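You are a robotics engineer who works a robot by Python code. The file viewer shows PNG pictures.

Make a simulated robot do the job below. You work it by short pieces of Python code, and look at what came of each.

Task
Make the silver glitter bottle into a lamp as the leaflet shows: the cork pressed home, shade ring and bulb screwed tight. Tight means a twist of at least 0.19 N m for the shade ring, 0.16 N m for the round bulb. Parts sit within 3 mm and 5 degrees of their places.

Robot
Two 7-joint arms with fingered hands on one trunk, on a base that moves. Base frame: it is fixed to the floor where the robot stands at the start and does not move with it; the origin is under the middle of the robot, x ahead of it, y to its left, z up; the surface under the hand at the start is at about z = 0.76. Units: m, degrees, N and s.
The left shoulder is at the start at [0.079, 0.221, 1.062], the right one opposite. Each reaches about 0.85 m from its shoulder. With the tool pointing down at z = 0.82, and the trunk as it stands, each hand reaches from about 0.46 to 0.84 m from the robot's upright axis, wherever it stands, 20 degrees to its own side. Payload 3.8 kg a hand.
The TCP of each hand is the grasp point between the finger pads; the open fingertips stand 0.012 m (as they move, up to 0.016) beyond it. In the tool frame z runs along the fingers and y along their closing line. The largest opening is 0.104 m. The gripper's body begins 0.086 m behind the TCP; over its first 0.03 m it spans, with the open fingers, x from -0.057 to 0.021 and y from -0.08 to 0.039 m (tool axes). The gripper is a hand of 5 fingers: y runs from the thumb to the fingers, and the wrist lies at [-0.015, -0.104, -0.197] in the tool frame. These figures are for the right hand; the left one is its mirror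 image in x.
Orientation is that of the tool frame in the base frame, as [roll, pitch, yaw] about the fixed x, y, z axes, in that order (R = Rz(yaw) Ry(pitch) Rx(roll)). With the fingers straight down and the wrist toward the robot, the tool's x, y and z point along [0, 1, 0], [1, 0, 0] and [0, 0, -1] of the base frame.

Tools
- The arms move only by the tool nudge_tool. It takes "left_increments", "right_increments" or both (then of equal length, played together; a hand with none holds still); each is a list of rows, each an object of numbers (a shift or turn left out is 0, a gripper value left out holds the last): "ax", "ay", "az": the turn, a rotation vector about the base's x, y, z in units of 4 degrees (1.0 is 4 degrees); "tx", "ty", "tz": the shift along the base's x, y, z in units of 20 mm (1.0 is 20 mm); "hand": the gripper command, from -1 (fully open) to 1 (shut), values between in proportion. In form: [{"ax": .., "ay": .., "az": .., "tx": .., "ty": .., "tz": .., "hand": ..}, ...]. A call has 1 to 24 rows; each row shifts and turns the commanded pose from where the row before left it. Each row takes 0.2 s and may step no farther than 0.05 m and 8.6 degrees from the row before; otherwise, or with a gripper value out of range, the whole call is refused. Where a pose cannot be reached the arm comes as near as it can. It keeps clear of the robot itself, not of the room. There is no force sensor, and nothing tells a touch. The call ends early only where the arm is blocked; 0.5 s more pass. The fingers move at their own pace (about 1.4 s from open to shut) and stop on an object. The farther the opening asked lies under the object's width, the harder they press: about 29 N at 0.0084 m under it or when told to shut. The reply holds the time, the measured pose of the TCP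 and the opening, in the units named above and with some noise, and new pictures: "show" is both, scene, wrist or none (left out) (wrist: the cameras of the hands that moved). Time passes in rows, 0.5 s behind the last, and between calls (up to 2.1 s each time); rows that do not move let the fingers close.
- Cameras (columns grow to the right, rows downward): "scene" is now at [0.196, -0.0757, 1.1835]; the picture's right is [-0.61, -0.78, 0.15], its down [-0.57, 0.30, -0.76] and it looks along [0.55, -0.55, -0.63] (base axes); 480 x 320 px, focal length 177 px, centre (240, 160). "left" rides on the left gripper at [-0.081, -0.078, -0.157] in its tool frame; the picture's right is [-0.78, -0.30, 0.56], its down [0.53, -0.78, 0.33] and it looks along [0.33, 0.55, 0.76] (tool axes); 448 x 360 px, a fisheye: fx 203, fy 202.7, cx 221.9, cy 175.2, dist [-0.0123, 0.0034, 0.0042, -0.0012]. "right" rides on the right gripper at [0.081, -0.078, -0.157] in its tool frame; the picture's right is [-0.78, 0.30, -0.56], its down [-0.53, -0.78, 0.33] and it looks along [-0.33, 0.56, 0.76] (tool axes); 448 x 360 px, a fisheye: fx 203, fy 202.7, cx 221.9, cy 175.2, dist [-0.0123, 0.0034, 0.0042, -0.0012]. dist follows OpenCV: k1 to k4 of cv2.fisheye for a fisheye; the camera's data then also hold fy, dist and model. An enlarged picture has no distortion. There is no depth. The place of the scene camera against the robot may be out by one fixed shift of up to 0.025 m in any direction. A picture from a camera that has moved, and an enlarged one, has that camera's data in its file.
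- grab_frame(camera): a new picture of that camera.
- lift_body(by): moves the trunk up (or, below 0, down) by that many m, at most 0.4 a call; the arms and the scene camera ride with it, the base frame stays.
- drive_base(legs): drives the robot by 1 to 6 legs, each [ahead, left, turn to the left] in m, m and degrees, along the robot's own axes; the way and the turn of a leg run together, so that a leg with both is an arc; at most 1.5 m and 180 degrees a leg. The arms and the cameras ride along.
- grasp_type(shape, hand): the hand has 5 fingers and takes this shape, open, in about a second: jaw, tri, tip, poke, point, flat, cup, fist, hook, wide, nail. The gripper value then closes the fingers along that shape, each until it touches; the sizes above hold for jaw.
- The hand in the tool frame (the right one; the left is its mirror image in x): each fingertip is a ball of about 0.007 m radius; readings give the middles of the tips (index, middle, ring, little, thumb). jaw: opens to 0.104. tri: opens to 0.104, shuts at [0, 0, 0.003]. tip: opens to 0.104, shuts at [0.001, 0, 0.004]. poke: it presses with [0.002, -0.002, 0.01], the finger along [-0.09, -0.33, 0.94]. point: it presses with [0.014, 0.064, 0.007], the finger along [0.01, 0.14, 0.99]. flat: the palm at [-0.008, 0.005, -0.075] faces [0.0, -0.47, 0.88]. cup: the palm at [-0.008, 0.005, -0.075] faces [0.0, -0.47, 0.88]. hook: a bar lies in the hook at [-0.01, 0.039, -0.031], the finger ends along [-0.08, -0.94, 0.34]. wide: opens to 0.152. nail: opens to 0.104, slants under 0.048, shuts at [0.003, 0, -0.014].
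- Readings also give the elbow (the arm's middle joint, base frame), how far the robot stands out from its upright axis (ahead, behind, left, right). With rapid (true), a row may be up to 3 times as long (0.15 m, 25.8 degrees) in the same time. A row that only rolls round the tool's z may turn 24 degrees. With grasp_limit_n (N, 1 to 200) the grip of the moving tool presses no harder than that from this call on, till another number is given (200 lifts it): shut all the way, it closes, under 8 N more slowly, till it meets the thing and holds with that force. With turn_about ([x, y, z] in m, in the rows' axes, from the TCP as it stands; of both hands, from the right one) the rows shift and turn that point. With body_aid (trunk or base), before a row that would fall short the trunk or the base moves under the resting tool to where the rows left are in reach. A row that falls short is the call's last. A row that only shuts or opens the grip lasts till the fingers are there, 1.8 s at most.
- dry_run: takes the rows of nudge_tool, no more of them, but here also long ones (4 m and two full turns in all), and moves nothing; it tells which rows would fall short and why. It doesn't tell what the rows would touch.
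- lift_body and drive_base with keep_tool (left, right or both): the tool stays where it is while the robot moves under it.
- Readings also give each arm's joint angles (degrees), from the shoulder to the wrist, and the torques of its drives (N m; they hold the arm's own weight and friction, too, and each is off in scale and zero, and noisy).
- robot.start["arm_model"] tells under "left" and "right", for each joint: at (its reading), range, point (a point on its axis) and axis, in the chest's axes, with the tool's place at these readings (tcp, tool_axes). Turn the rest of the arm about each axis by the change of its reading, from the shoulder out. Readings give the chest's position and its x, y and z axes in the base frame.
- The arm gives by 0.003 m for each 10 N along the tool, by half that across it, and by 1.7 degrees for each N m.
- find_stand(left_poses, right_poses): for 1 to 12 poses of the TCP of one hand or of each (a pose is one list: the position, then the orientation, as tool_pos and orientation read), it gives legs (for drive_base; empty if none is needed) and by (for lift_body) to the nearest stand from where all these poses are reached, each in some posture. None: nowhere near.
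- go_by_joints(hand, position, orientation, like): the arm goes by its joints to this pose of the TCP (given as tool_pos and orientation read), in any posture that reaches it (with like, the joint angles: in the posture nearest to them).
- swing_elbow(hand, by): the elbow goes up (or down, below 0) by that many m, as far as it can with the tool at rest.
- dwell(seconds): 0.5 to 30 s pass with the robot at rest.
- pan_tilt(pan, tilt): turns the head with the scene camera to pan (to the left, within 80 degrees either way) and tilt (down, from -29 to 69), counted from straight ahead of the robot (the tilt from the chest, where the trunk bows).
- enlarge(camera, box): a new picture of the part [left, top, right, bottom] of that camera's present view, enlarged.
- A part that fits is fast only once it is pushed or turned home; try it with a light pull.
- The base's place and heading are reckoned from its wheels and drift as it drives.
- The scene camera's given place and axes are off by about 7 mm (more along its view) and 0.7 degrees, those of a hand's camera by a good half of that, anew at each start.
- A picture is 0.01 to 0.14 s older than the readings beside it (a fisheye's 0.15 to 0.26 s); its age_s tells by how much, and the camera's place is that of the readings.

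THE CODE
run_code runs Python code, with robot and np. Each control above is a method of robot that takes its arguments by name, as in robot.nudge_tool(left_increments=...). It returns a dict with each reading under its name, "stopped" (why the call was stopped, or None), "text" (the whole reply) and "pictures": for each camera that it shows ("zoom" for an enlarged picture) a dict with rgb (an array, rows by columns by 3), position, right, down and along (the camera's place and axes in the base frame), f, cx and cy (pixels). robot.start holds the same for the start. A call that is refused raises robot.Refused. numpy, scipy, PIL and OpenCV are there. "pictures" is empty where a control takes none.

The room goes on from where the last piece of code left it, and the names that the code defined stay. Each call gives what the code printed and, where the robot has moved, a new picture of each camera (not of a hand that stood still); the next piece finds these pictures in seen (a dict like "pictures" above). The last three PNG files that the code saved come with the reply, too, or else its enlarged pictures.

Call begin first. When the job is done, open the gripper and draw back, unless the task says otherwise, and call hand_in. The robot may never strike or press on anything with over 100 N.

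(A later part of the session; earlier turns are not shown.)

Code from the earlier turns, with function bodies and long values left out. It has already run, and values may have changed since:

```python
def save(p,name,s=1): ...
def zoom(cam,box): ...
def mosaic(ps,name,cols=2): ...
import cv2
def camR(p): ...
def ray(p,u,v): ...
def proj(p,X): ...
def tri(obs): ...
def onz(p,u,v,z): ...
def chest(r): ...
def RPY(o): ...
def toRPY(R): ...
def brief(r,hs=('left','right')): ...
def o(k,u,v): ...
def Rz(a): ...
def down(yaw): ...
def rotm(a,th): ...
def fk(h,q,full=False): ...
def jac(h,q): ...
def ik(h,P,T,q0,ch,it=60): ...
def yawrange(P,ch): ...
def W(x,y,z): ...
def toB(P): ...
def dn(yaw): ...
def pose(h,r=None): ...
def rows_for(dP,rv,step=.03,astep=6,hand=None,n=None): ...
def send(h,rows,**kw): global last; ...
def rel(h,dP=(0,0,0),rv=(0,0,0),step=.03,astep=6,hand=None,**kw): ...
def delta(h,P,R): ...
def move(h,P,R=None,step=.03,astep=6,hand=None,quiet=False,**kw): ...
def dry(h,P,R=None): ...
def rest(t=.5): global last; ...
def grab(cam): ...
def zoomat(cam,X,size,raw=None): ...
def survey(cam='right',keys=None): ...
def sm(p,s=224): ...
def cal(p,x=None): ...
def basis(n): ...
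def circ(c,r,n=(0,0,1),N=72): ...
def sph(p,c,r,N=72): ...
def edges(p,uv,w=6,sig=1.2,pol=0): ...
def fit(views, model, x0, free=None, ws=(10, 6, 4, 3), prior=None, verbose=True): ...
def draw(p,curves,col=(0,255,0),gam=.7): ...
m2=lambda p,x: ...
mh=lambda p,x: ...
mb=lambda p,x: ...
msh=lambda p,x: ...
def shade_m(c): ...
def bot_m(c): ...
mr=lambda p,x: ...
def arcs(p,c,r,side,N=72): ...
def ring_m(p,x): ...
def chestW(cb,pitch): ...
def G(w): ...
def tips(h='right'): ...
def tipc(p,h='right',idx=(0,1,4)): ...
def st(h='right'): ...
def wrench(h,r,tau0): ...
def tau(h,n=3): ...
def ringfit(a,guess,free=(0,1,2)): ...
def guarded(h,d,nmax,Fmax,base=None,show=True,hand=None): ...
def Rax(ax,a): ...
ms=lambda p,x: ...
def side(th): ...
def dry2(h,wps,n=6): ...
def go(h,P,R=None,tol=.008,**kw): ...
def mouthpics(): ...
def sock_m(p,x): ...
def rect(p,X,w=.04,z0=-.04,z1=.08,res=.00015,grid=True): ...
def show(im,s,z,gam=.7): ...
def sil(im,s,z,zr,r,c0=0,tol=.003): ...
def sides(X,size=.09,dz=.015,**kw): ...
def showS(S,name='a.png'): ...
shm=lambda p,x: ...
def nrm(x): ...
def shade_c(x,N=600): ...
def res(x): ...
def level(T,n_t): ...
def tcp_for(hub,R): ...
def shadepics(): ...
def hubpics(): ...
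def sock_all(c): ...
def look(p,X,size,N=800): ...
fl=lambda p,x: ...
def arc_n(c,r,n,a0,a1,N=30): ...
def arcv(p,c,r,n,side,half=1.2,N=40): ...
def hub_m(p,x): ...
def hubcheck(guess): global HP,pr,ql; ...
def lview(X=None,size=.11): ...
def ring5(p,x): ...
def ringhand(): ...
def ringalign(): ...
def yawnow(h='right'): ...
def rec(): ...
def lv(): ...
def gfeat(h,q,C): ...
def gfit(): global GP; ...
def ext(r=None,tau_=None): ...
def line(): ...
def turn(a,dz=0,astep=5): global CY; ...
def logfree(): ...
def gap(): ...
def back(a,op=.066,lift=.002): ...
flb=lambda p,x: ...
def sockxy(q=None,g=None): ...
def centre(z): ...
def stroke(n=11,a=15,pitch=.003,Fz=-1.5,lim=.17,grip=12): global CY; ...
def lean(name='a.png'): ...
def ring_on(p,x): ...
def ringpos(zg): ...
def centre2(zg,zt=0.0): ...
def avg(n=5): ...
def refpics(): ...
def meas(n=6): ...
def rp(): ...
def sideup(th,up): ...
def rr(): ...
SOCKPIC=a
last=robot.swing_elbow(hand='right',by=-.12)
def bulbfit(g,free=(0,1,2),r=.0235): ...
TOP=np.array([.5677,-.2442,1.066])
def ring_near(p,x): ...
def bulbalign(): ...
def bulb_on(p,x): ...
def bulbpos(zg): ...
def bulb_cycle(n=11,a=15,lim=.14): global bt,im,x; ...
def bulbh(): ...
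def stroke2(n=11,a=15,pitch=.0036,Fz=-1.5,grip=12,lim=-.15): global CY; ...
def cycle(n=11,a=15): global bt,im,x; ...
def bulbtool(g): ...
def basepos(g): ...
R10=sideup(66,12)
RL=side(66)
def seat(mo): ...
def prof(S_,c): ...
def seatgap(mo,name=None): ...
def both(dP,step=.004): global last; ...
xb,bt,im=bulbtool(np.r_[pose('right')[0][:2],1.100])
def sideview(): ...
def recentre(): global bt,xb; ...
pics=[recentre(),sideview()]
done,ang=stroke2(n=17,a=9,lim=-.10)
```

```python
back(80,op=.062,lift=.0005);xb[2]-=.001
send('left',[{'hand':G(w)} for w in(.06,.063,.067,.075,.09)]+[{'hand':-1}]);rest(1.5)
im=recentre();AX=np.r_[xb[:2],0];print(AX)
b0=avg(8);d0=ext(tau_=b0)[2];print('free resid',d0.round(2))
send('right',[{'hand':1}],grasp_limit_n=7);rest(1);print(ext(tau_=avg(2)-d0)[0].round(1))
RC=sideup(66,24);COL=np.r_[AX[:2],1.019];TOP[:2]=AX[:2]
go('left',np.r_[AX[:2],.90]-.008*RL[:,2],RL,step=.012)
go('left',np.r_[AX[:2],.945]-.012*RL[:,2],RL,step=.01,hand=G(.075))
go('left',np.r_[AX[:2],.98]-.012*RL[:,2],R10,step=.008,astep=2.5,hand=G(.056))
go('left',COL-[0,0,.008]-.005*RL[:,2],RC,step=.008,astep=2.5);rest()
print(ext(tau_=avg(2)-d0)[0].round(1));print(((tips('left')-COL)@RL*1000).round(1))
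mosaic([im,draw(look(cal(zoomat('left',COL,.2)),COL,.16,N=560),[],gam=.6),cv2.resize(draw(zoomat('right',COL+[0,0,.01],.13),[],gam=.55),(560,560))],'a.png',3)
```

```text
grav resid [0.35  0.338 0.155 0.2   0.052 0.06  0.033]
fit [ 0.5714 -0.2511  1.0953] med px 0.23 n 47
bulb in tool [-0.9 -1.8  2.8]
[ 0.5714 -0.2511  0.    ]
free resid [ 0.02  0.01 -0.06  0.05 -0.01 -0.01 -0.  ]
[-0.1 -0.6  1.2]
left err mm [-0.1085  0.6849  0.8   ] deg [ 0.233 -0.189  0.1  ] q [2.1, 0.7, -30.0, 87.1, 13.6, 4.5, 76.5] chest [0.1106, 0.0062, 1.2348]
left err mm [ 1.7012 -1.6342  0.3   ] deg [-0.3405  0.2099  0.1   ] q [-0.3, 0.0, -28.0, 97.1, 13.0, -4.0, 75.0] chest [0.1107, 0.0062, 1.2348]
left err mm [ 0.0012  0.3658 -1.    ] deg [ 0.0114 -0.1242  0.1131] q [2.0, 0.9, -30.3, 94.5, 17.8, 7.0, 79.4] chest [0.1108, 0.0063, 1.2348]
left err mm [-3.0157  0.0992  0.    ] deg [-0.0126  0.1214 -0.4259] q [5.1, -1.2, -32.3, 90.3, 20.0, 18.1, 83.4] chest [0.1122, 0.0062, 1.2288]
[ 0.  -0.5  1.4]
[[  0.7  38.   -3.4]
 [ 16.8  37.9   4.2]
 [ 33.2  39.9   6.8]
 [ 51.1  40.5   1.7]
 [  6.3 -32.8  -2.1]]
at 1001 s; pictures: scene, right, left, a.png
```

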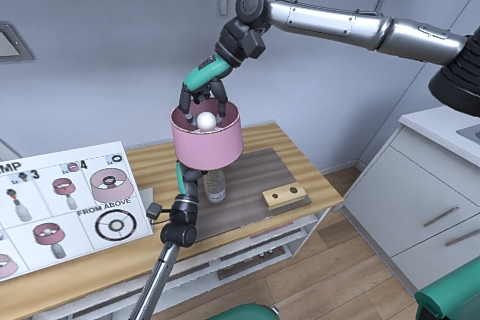

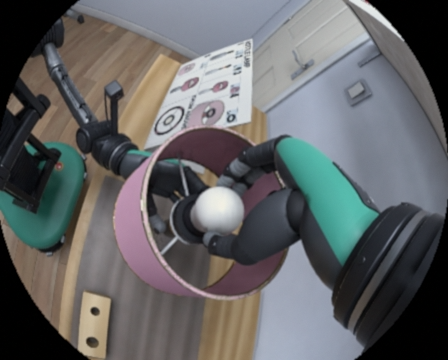

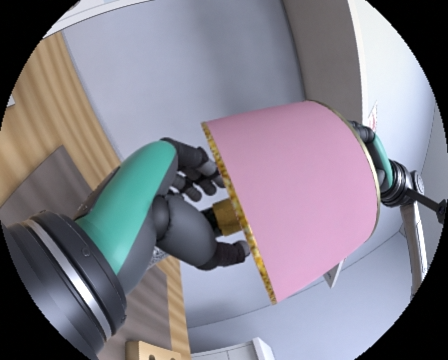

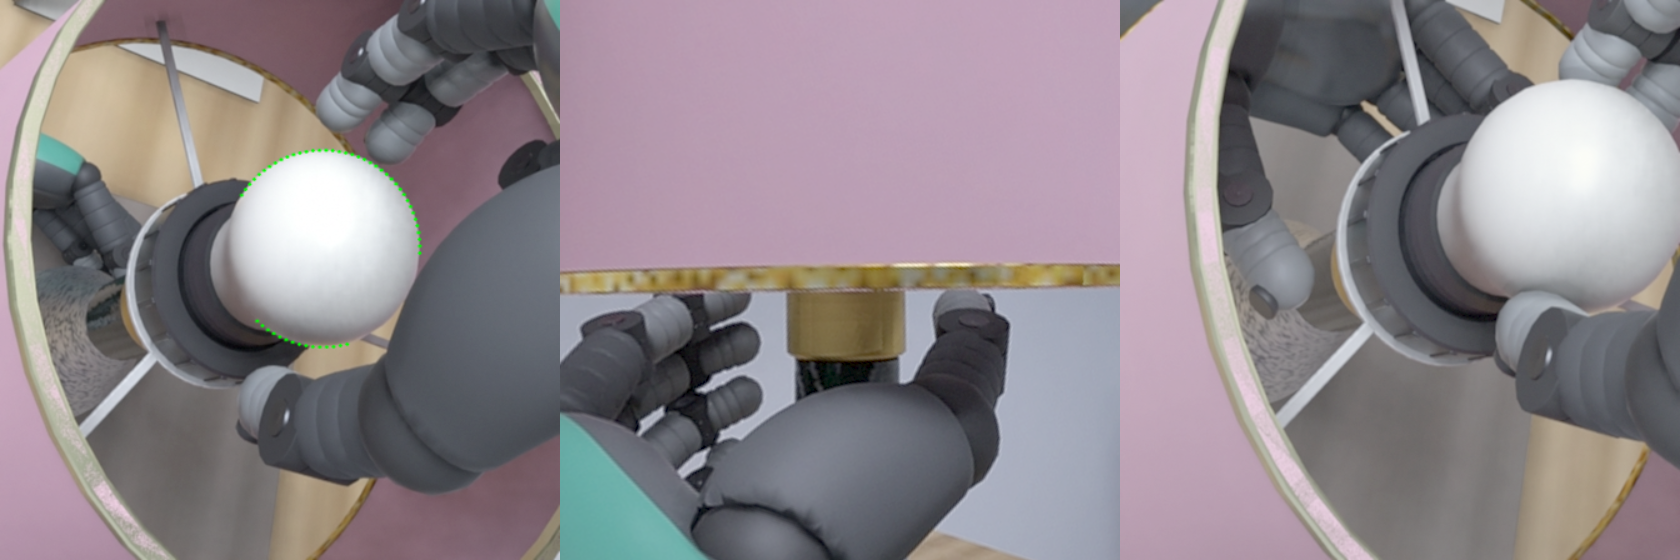

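```python
rel('left',-.0022*RL[:,1]+[0,0,.007],step=.003)
send('left',[{'hand':G(.04)}]);send('left',[{'hand':1}],grasp_limit_n=7);rest(1.2)
send('left',[{'hand':1}],grasp_limit_n=22);rest(.8);st('left');print(((tips('left')-COL)@RL*1000).round(1))
send('right',[{'hand':1}],grasp_limit_n=14);CY=yawnow();meas(4)
def rr(): return draw(zoomat('right',pose('right')[0]-[0,0,.03],.12),[],gam=.55)
pics=[rr()]
for i in range(7):
    turn(-3);F,M,d=meas(5);pics.append(rr());print('    left w',last['left_width'])
    if M[2]<-.265 or np.linalg.norm(F)>6 or last['left_width']<.018:break
mosaic(pics,'a.png',4);print(((tips('left')-COL)@RL*1000).round(1))
```

```text
[0.5693, -0.2469, 1.0194] [0.9, 66.0, -83.2] w 0.0245 tau [8.43, -5.97, 0.75, 7.72, -0.14, 1.08, 0.07]
[[ -6.8  19.2  -3. ]
 [  7.7  18.8   3.9]
 [ 24.6  15.1   6.7]
 [ 42.9  17.5   2. ]
 [ -1.7 -22.6  -1.7]]
yaw 77.5 lag 0.10 F [ 0.2 -0.4  0.8] M [0.01 0.02 0.04] d7 -0.032 w 0.0385 [0.0096, -0.0082, -0.0006]
yaw 74.9 lag 0.50 F [0.5 0.1 1.6] M [-0.01  0.04 -0.03] d7 0.051 w 0.0381 [0.0086, -0.0082, -0.0005]
    left w 0.0241
yaw 72.1 lag 0.70 F [-0.2  0.3  1.6] M [-0.02  0.03 -0.14] d7 0.151 w 0.038 [0.0082, -0.0082, 0.0001]
    left w 0.0243
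yaw 69.1 lag 0.70 F [ 0.5 -0.   1.7] M [ 0.03  0.03 -0.14] d7 0.142 w 0.038 [0.008, -0.0082, 0.0001]
    left w 0.0239
yaw 66.0 lag 0.60 F [-0.3  0.4  1.7] M [ 0.02  0.03 -0.18] d7 0.203 w 0.0376 [0.008, -0.0082, -0.0003]
    left w 0.0239
yaw 63.1 lag 0.70 F [-0.2  1.2  1.6] M [-0.02  0.01 -0.24] d7 0.248 w 0.0376 [0.008, -0.0082, -0.0003]
    left w 0.0239
yaw 60.4 lag 1.00 F [0.2 0.7 1.6] M [ 0.02  0.03 -0.25] d7 0.254 w 0.0374 [0.0098, -0.0082, -0.0003]
    left w 0.0239
yaw 57.6 lag 1.20 F [0.9 0.6 1.6] M [-0.    0.04 -0.27] d7 0.259 w 0.0374 [0.0098, -0.0082, -0.0003]
    left w 0.0239
[[ -7.7  19.4  -3.1]
 [  7.9  18.8   4.4]
 [ 25.4  15.4   7.6]
 [ 43.3  17.3   1.7]
 [ -1.4 -23.3  -1.8]]
at 1031 s; pictures: scene, right, left, a.png
```

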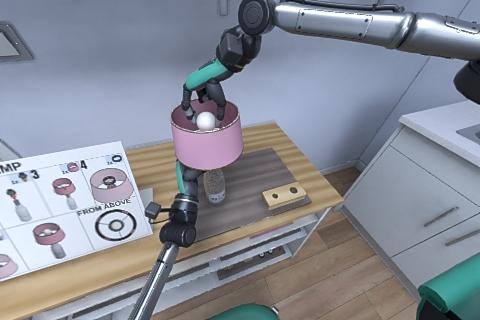

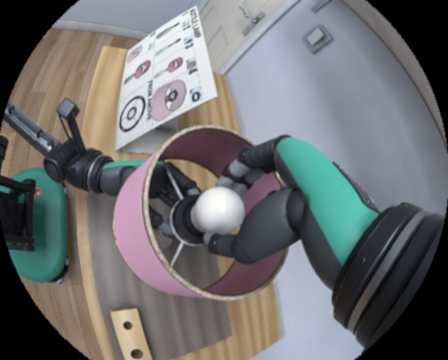

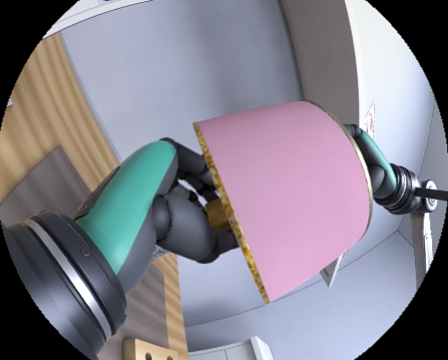

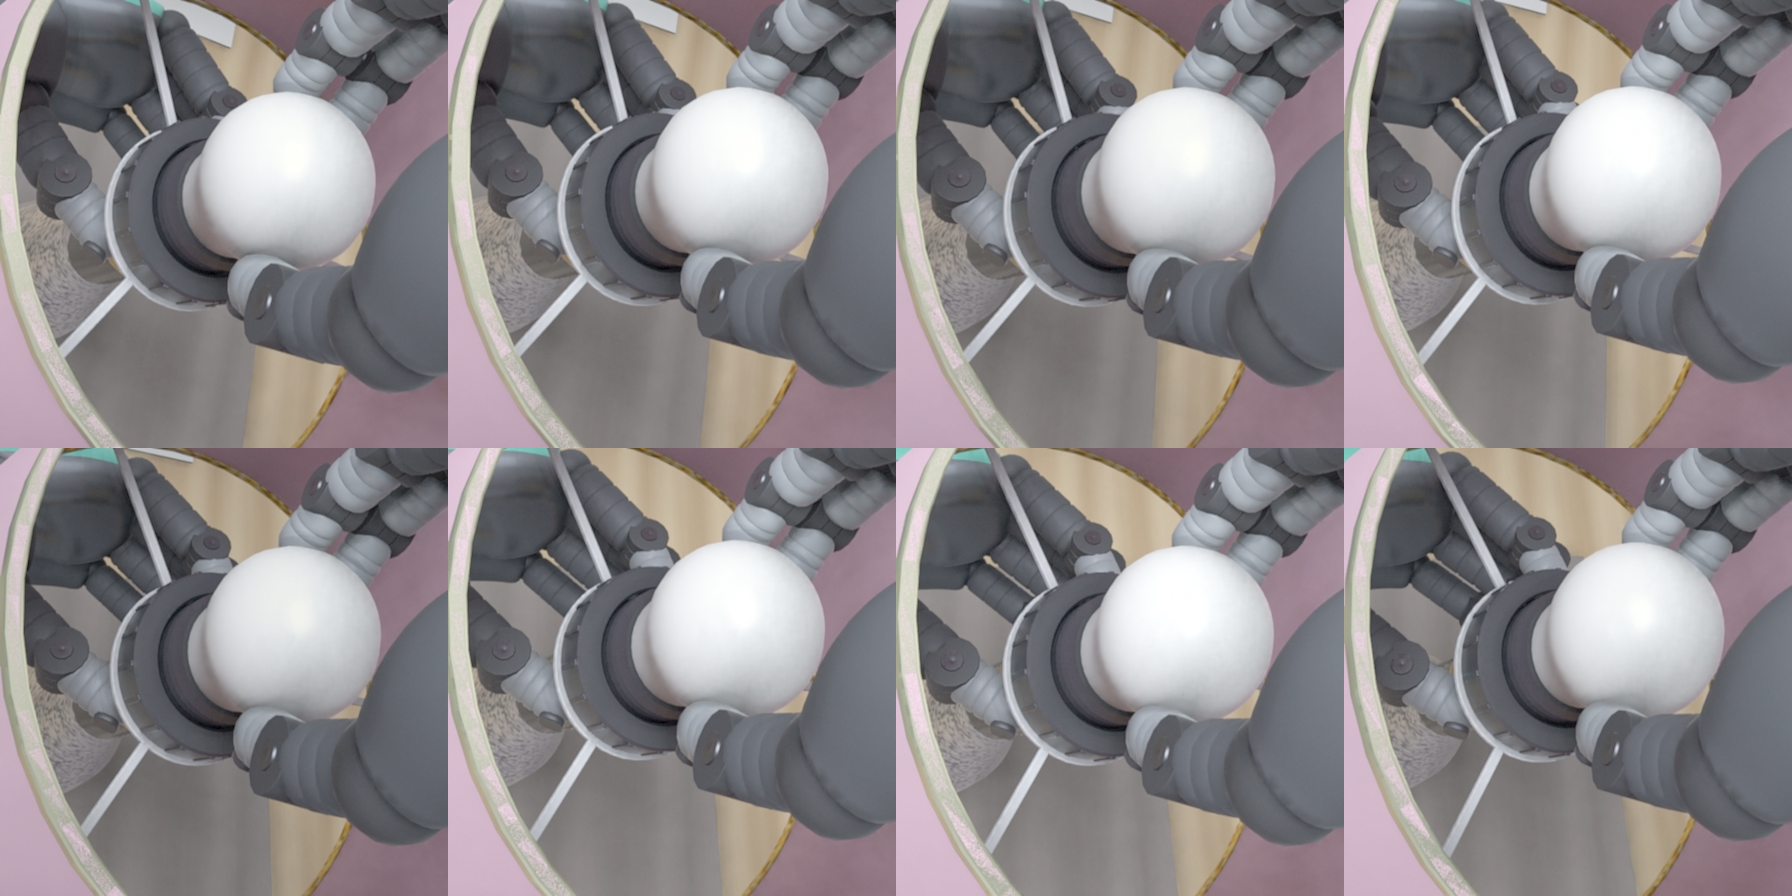

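```python
tl_=avg(7);y1=yawnow()
send('right',[{'hand':G(w)} for w in(.036,.04,.044,.05,.058,.064)]+[{'hand':G(.064)}])
tf_=avg(7);y2=yawnow()
g=gfeat('right',last['right_joint angles'],chest(last)[1])@GP
F,M,d=ext(tau_=g+tl_-tf_);print('loaded - free',F.round(1),M.round(2),d.round(2),'spring back deg',y1-y2,'left w',last['left_width'])
NOW=zoomat('right',TOP-[0,0,.015],.09)
def unwrap(p0,g):
    p=cal(p0);x=fit([p],lambda p,x:ring_near(p,x)[:2]+ring_near(p,x)[3:],np.r_[g[:2],1.0555],free=[0,1],ws=(14,9,5,3));c=x[:3]
    d=p['position']-c;a0=np.degrees(np.arctan2(d[1],d[0]));A=np.radians(a0+np.arange(-85,85,.15))
    prof_=[(r,0) for r in np.arange(.024,.028,.0001)]+[(.028,-z) for z in np.arange(0,.0125,.0001)]+[(r,-.0129) for r in np.arange(.028,.045,.0001)]
    Q=np.array([[c+[r*np.cos(a),r*np.sin(a),z] for a in A] for r,z in prof_]);uv=proj(p,Q.reshape(-1,3)).reshape(len(prof_),len(A),2).astype(np.float32)-.5
    im=cv2.remap(p['rgb'],uv[...,0],uv[...,1],cv2.INTER_CUBIC);return (255*(im/255.)**.5).astype(np.uint8)
mosaic([unwrap(SOCKPIC,np.array([.5675,-.2441])),unwrap(NOW,TOP)],'a.png',1)
```

```text
loaded - free [0.8 0.7 1.5] [ 0.01 -0.   -0.27] [ 0.78  0.06  0.81 -0.35  0.08  0.4   0.25] spring back deg 0.40034906549595917 left w 0.0241
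fit [ 0.5672 -0.2433  1.0555] med px 0.28 n 104
fit [ 0.5703 -0.2504  1.0555] med px 0.33 n 97
at 1041 s; pictures: scene, right, a.png
```

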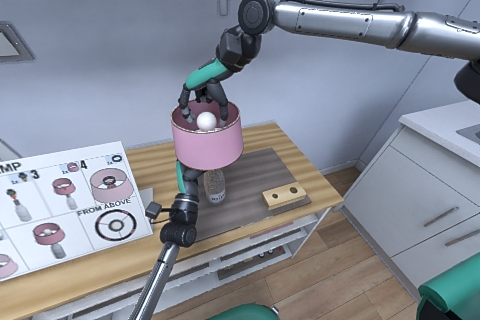

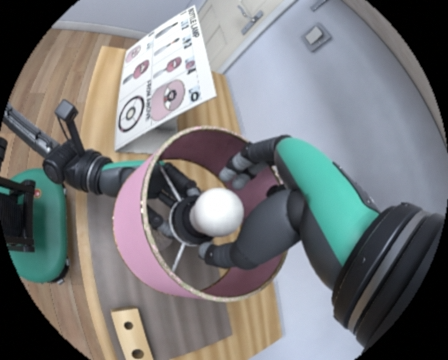

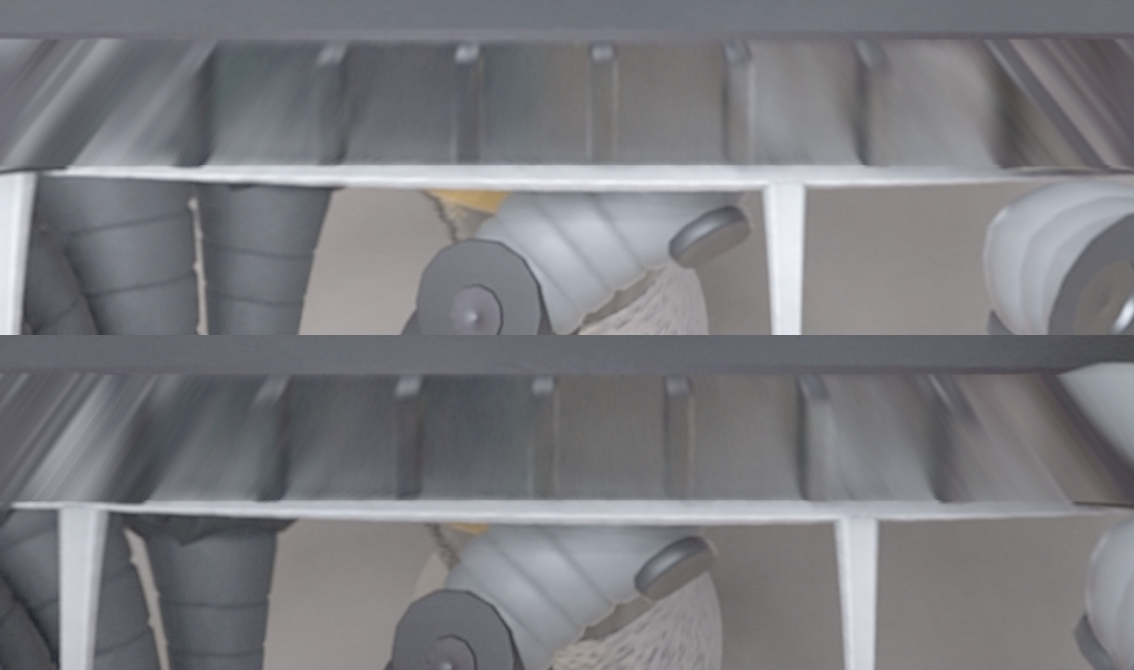

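```python
send('left',[{'hand':G(w)} for w in(.022,.025,.03,.036,.044,.056)]+[{'hand':G(.056)}]);rest(1.5)
xb,bt,im=bulbtool(np.r_[pose('right')[0][:2],1.0953]);AX=np.r_[xb[:2],0];print(ext(tau_=avg(2)-d0)[0].round(1))
go('left',np.r_[AX[:2],.98]-.014*RL[:,2],R10,step=.008,astep=2.5)
send('left',[{'hand':-1}])
go('left',np.r_[AX[:2],.94]-.014*RL[:,2],RL,step=.008,astep=2.5)
go('left',np.r_[AX[:2],.885]-.008*RL[:,2],RL,step=.01);rest()
mo=np.r_[AX[:2],1.003];q1=look(cal(zoomat('left',mo+[0,0,.005],.09)),mo+[0,0,.0],.10,N=667)
go('left',np.r_[AX[:2],.85]+.002*RL[:,2],RL,step=.01);seatgap(mo,'a.png');save(draw(q1,[],gam=.6),'b.png')
```

```text
fit [ 0.5715 -0.2509  1.0937] med px 0.22 n 48
bulb in tool [ 1.1 -1.4  5.5]
[0.1 0.2 0.1]
left err mm [-2.7006  0.548   1.5   ] deg [-0.0935 -0.0715 -0.1935] q [1.7, 0.8, -30.0, 95.5, 18.1, 6.5, 78.7] chest [0.112, 0.0064, 1.2288]
left err mm [ 1.4994 -0.752   0.4   ] deg [0.1943 0.0475 0.1   ] q [-0.4, 0.4, -28.1, 97.5, 14.4, -3.6, 74.1] chest [0.112, 0.0063, 1.2288]
left err mm [0.4849 0.8767 0.2   ] deg [0.125  0.1561 0.2   ] q [2.9, 1.3, -30.7, 85.3, 16.0, 6.6, 74.9] chest [0.1122, 0.0063, 1.2288]
left err mm [ 0.1607 -0.1756  1.4   ] deg [-0.0124 -0.1996 -0.3   ] q [5.4, -0.4, -32.0, 75.7, 16.1, 12.9, 75.0] chest [0.1122, 0.0062, 1.2288]
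neck width 30.45 [(43.4, 5), (14.5, 8), (13.6, 9), (11.9, 26), (10.6, 5), (-32.9, 6), (-33.7, 32), (-34.6, 9), (-45.8, 6), (-49.4, 5)]
at 1059 s; pictures: scene, left, a.png, b.png
```

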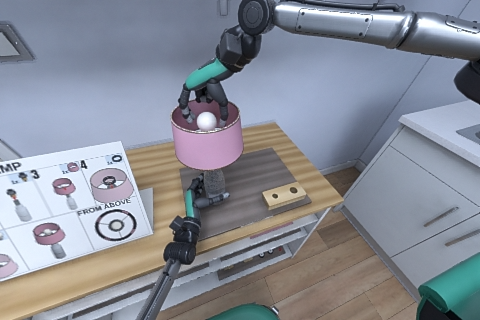

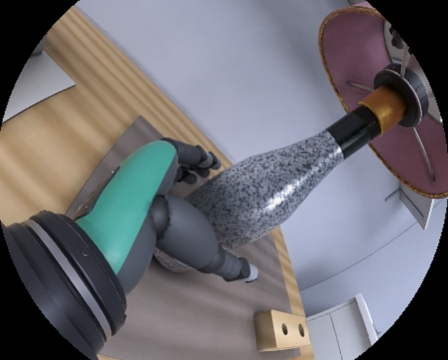

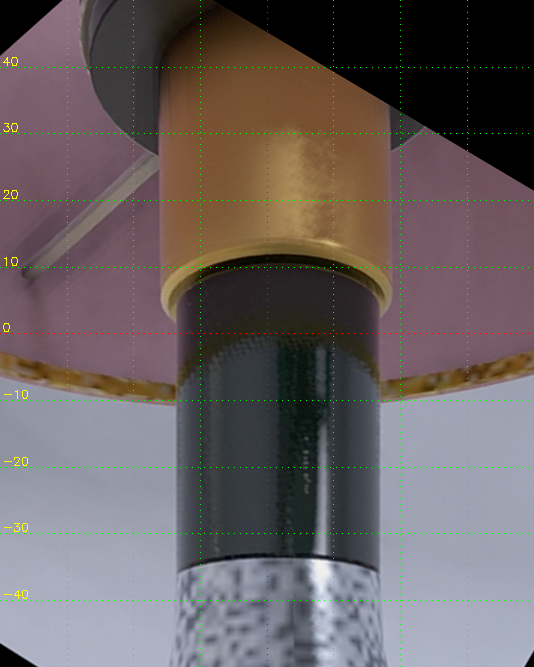

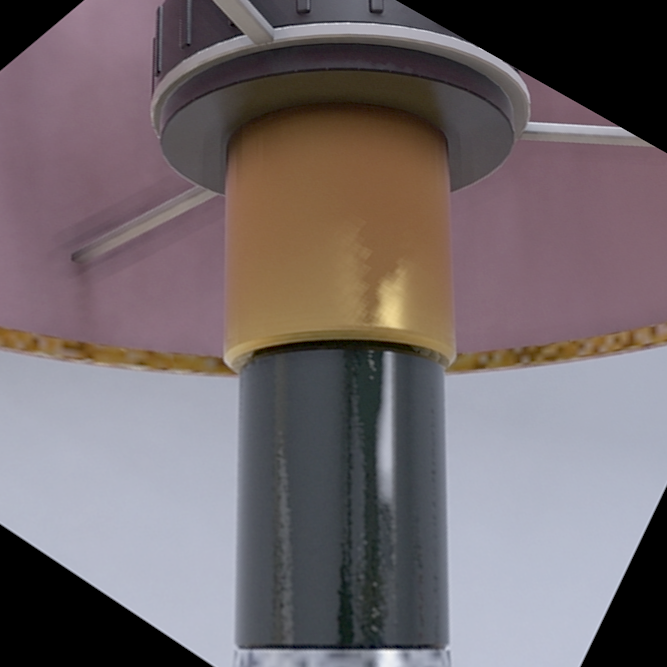

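```python
send('left',[{'hand':G(.075)}]);send('left',[{'hand':1}],grasp_limit_n=6);rest(1.5);send('left',[{'hand':1}],grasp_limit_n=18);rest(.8)
seatgap(mo)
xb,bt,im=bulbtool(np.r_[pose('right')[0][:2],1.094]);P,T=pose('right');rel('right',T@(bt-[0,0,.009]),step=.003)
tp=tau('right',4)
send('right',[{'hand':G(.048)}]);send('right',[{'hand':1}],grasp_limit_n=7);rest(1);send('right',[{'hand':1}],grasp_limit_n=18);rest(.5);st()
n=0
for i in range(12):
    rel('right',(0,0,-.002));n+=1;F,M=wrench('right',last,tp);print(F.round(1),M.round(2),last['right_tool_pos'],last['right_width'])
    if F[2]<-22 or np.linalg.norm(F[:2])>5:break
seatgap(mo,'a.png')
for i in range(n+2):
    rel('right',(0,0,.002));F,M=wrench('right',last,tp)
    if F[2]>-3:break
print(F.round(1),M.round(2))
send('right',[{'hand':G(w)} for w in(.036,.04,.044,.05,.058,.064)]+[{'hand':G(.064)}]);seatgap(mo,'b.png')
```

```text
neck width 30.45 [(13.0, 10), (12.1, 9), (10.6, 28), (9.2, 6), (-34.9, 37), (-35.9, 10), (-45.1, 5), (-47.0, 6)]
fit [ 0.5718 -0.2507  1.0937] med px 0.21 n 48
bulb in tool [ 1.1 -0.8  5.5]
[0.5706, -0.25, 1.104] [179.8, -0.3, 128.6] w 0.0362 tau [14.64, 0.01, 7.13, -2.6, 0.01, 0.5, -0.11]
[-0.5  0.  -4.8] [-0.03 -0.31 -0.17] [0.5708, -0.25, 1.1038] 0.0362
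[  0.8  -0.1 -11.8] [ 0.16 -0.03 -0.01] [0.5711, -0.2507, 1.1023] 0.0364
[  1.2   0.4 -12.1] [-0.09  0.02 -0.09] [0.5712, -0.2504, 1.1024] 0.0364
[ -0.2  -0.  -14.8] [-0.04 -0.24 -0.17] [0.5708, -0.2504, 1.1022] 0.0364
[  1.   -0.8 -18. ] [ 0.06 -0.17 -0.07] [0.571, -0.2505, 1.102] 0.0365
[  0.2  -0.4 -20.8] [-0.03 -0.16 -0.18] [0.5703, -0.2491, 1.1033] 0.0366
[  2.7  -0.1 -23. ] [-0.05  0.   -0.03] [0.5706, -0.2492, 1.1031] 0.0368
neck width 30.75 [(43.9, 6), (15.2, 9), (14.3, 9), (12.7, 27), (11.6, 6), (-32.3, 6), (-32.9, 36), (-34.0, 9), (-43.3, 5), (-45.2, 6), (-49.0, 5)]
[ 1.1 -0.9 -1.4] [-0.13  0.21 -0.06]
neck width 30.75 [(44.2, 6), (15.1, 10), (14.2, 9), (12.5, 31), (11.3, 6), (-32.5, 6), (-33.2, 37), (-34.3, 10), (-45.5, 6), (-49.4, 5)]
at 1084 s; pictures: scene, right, left, a.png, b.png
```

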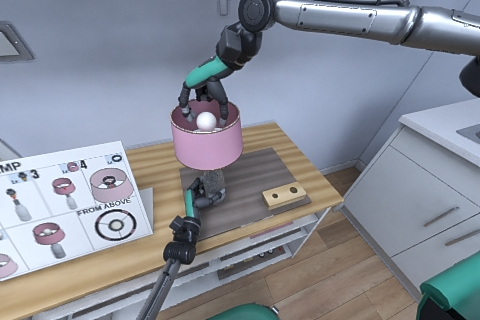

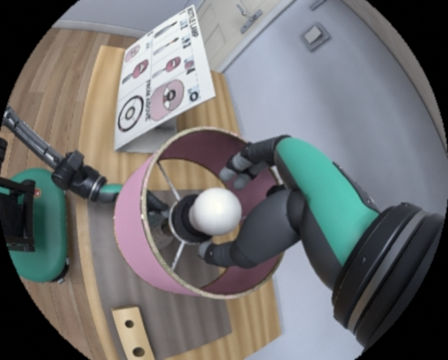

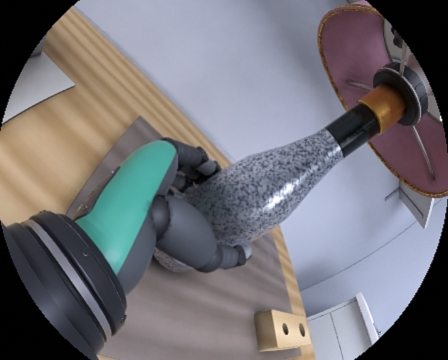

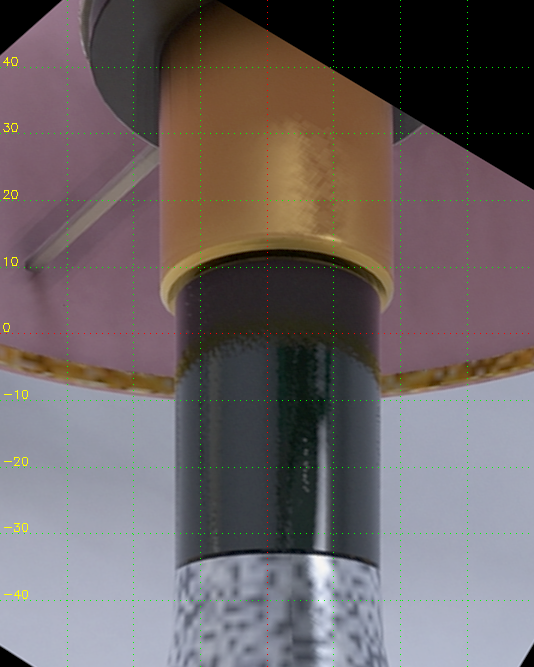

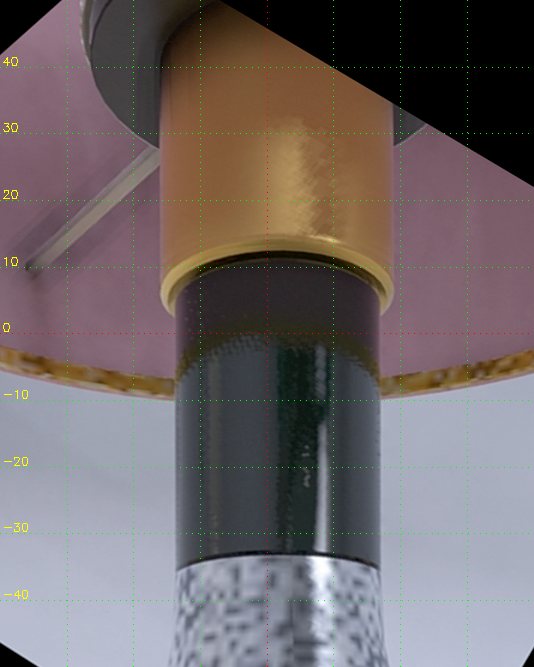

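```python
print(pose('left')); print(pose('right'))
r=send('left',[{'hand':G(w)} for w in(.06,.063,.067,.075,.09)]+[{'hand':-1}])
print(r['text'][:1500] if isinstance(r,dict) else r)
```

```text
(array([ 0.5708, -0.2528,  0.8493]), array([[-0.0011,  0.9947,  0.1028],
       [ 0.0033,  0.1028, -0.9947],
       [-1.    , -0.0007, -0.0034]]))
(array([ 0.5703, -0.2518,  1.1036]), array([[-0.6184,  0.7859,  0.0008],
       [ 0.7859,  0.6184, -0.0038],
       [-0.0035, -0.0017, -1.    ]]))
time_s: 1086.4
left_tool_pos: [0.5711, -0.2529, 0.8496]
left_orientation: [-143.1, 89.8, 132.8]
left_width: 0.104
left_shape: jaw
left_fingertips: [[-0.0062, 0.0585, 0.0032], [0.0116, 0.0593, 0.0039], [0.0276, 0.0601, -0.0001], [0.042, 0.0532, -0.0175], [0.0002, -0.06, 0.0013]]
left_joint angles: [5.2, -0.7, -31.5, 75.9, 13.8, 12.6, 76.7]
left_joint torques: [8.5, -4.89, 1.32, 7.14, -0.19, 0.98, -0.04]
left_elbow: [0.2434, 0.1761, 0.9329]
right_tool_pos: [0.5704, -0.2518, 1.1035]
right_orientation: [-179.9, 0.2, 128.2]
right_width: 0.0644
right_shape: tri
right_fingertips: [[0.0089, 0.0391, 0.0039], [-0.0087, 0.0384, 0.0039], [-0.0248, -0.0068, -0.0557], [-0.0362, -0.0074, -0.0623], [0.0001, -0.0406, 0.0026]]
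right_joint angles: [112.5, 49.9, -101.0, 101.4, 106.8, -54.5, -7.6]
right_joint torques: [15.59, -0.32, 7.82, -2.86, 0.1, 0.65, -0.11]
right_elbow: [0.2032, -0.4737, 1.2905]
left joints allow a turn about the tool's z of: [60.0, -30.0]
trunk travel left (down, up): [-0.303, 0.153]
robot x, y, heading: [0.1201, 0.0032, -18.4]
stands out: [0.572, 0.38, 0.309, 0.497]
chest position: [0.1124, 0.0054, 1.2286]
chest axes: [[0.9454, -0.3191, -0.066], [0.3198, 0.9475, 0.0001], [0.0625, -0.0212, 0.9978]]
head pan, tilt: [-18.1, 42.0]
at 1086 s; pictures: scene, left
```

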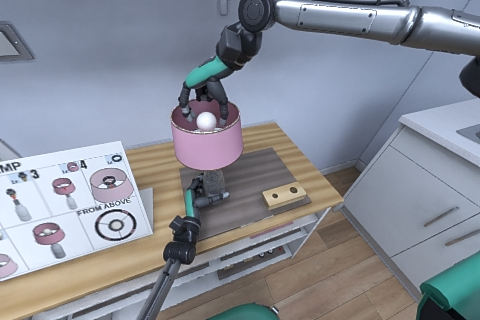

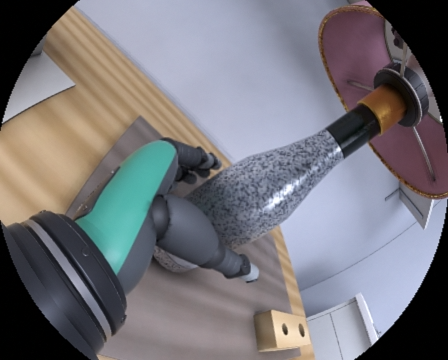

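```python
r=rel('right',(0,0,.085),step=.01)
print(pose('right'))
```

```text
(array([ 0.5705, -0.25  ,  1.1874]), array([[-0.6143,  0.7891, -0.002 ],
       [ 0.7891,  0.6143, -0.006 ],
       [-0.0035, -0.0052, -1.    ]]))
at 1089 s; pictures: scene, right
```

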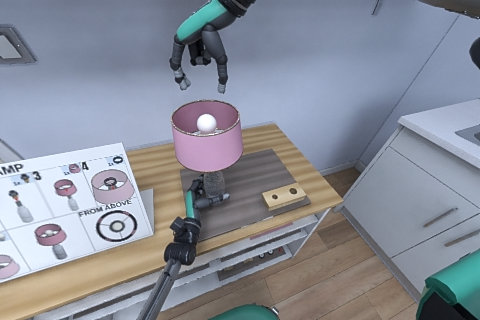

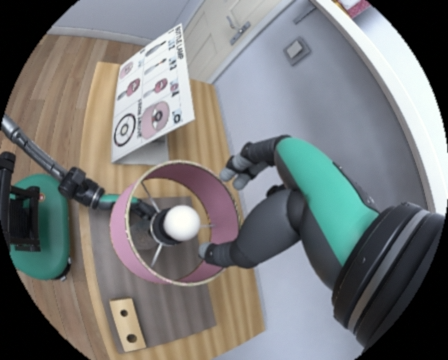

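```python
import inspect
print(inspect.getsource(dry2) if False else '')
P,R=pose('left')
P1=P-RL[:,2]*0.075
print(P1,toB(P1), toB(P))
print(dry2('left',[(P1,RL),(W(.38,.02,.90),RL)]))
print(dry2('right',[(W(.44,-.36,1.19),dn(45))]))
```

```text
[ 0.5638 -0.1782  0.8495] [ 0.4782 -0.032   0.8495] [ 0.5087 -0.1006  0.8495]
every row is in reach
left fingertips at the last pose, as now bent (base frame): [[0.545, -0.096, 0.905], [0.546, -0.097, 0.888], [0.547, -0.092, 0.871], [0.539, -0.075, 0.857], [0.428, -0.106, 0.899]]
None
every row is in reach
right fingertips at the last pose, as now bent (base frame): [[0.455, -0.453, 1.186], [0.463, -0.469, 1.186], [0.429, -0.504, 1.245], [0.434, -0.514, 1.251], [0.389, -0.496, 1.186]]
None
at 1089 s; pictures: scene
```

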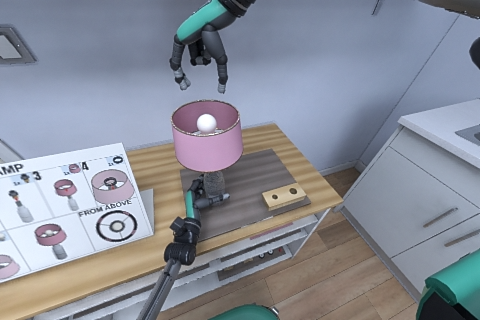

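```python
go('left',P1,RL,step=.01)
print(pose('left'))
```

```text
left err mm [0.3813 0.5421 1.5   ] deg [-0.0996 -0.0084 -0.2   ] q [-1.1, 11.2, -31.3, 86.2, 16.6, 13.5, 80.9] chest [0.1115, 0.0062, 1.2331]
(array([ 0.5634, -0.1787,  0.848 ]), array([[-0.0001,  0.9949,  0.1011],
       [ 0.0017,  0.1011, -0.9949],
       [-1.    ,  0.    , -0.0017]]))
at 1091 s; pictures: scene, left
```

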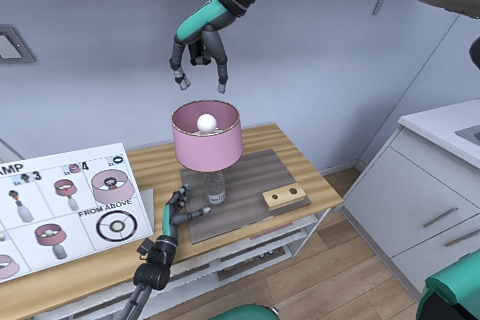

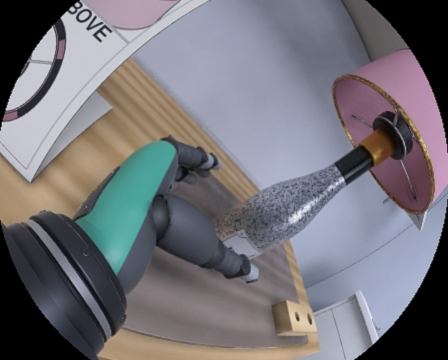

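```python
go('left',W(.38,.02,.90),RL,step=.015)
import cv2
z=robot.enlarge(camera='right',box=[100,150,260,290])
save(z['pictures']['zoom']['rgb'],'final_top.png') if False else None
from PIL import Image
Image.fromarray(z['pictures']['zoom']['rgb']).save('f_top.png')
go('right',W(.44,-.36,1.19),dn(45),step=.02)
send('right',[{'hand':-1}])
z=robot.enlarge(camera='scene',box=[140,80,320,250])
Image.fromarray(z['pictures']['zoom']['rgb']).save('f_scene.png')
```

```text
left err mm [-0.2141 -1.8691 -0.7   ] deg [-0.0453  0.0891  0.3   ] q [-23.2, 22.5, -24.7, 113.3, 18.1, 10.6, 79.1] chest [0.1113, 0.0062, 1.2331]
right err mm [ 2.0718  0.2191 -0.6   ] deg [-0.4473  0.2233  0.001 ] q [117.6, 84.6, -89.6, 101.1, 113.8, -79.7, -25.2] chest [0.111, 0.0055, 1.234]
at 1101 s; pictures: scene, right, left, f_top.png, f_scene.png
```

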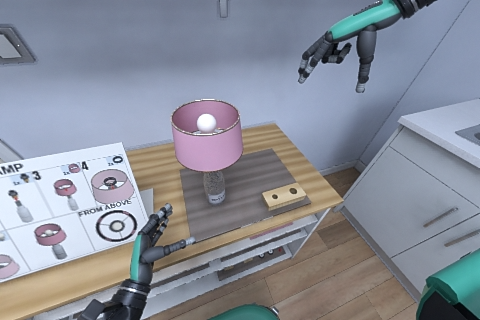

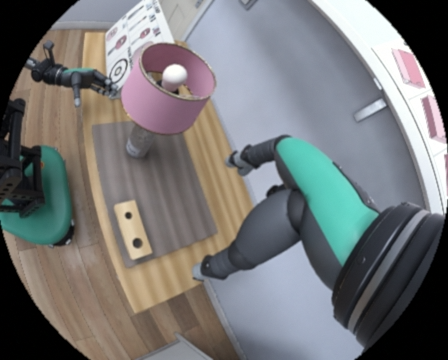

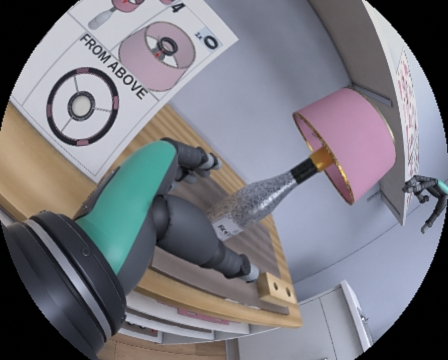

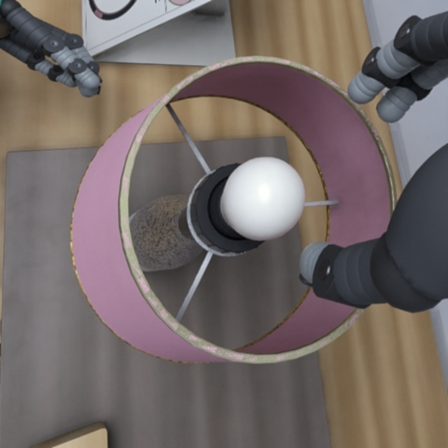

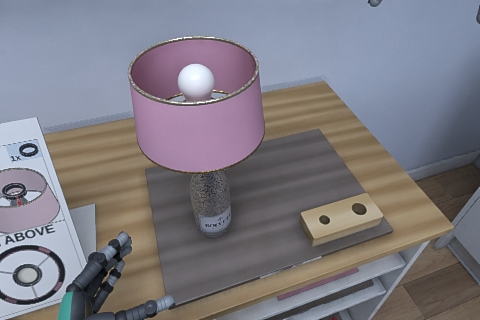

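```python
robot.dwell(seconds=3)
z=robot.enlarge(camera='scene',box=[0,135,160,290])
Image.fromarray(z['pictures']['zoom']['rgb']).save('f_leaf.png')
z=robot.enlarge(camera='left',box=[250,70,410,230])
Image.fromarray(z['pictures']['zoom']['rgb']).save('f_neck.png')
z=robot.enlarge(camera='left',box=[40,0,240,180])
Image.fromarray(z['pictures']['zoom']['rgb']).save('f_leaf2.png')
```

```text
at 1107 s; pictures: scene, f_leaf.png, f_neck.png, f_leaf2.png
```

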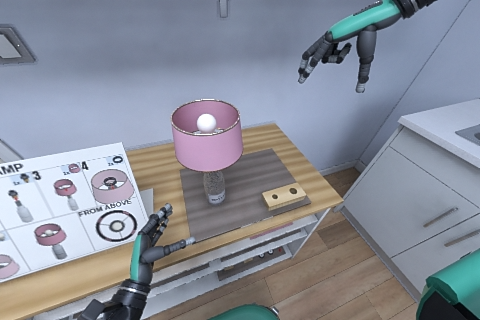

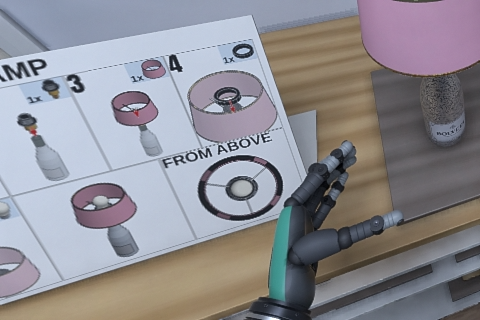

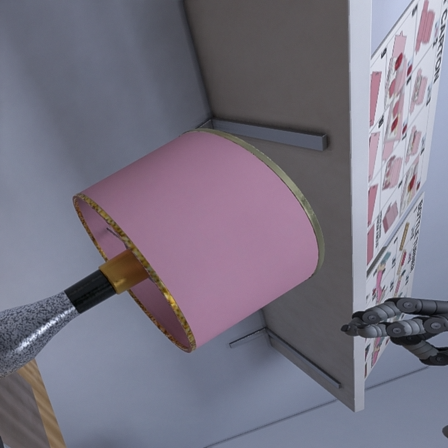

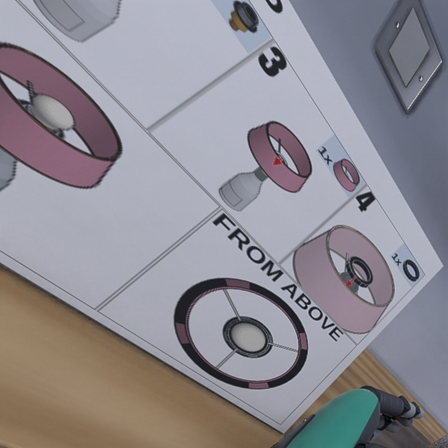

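Request:
hand_in()

```text
Handed in.
```

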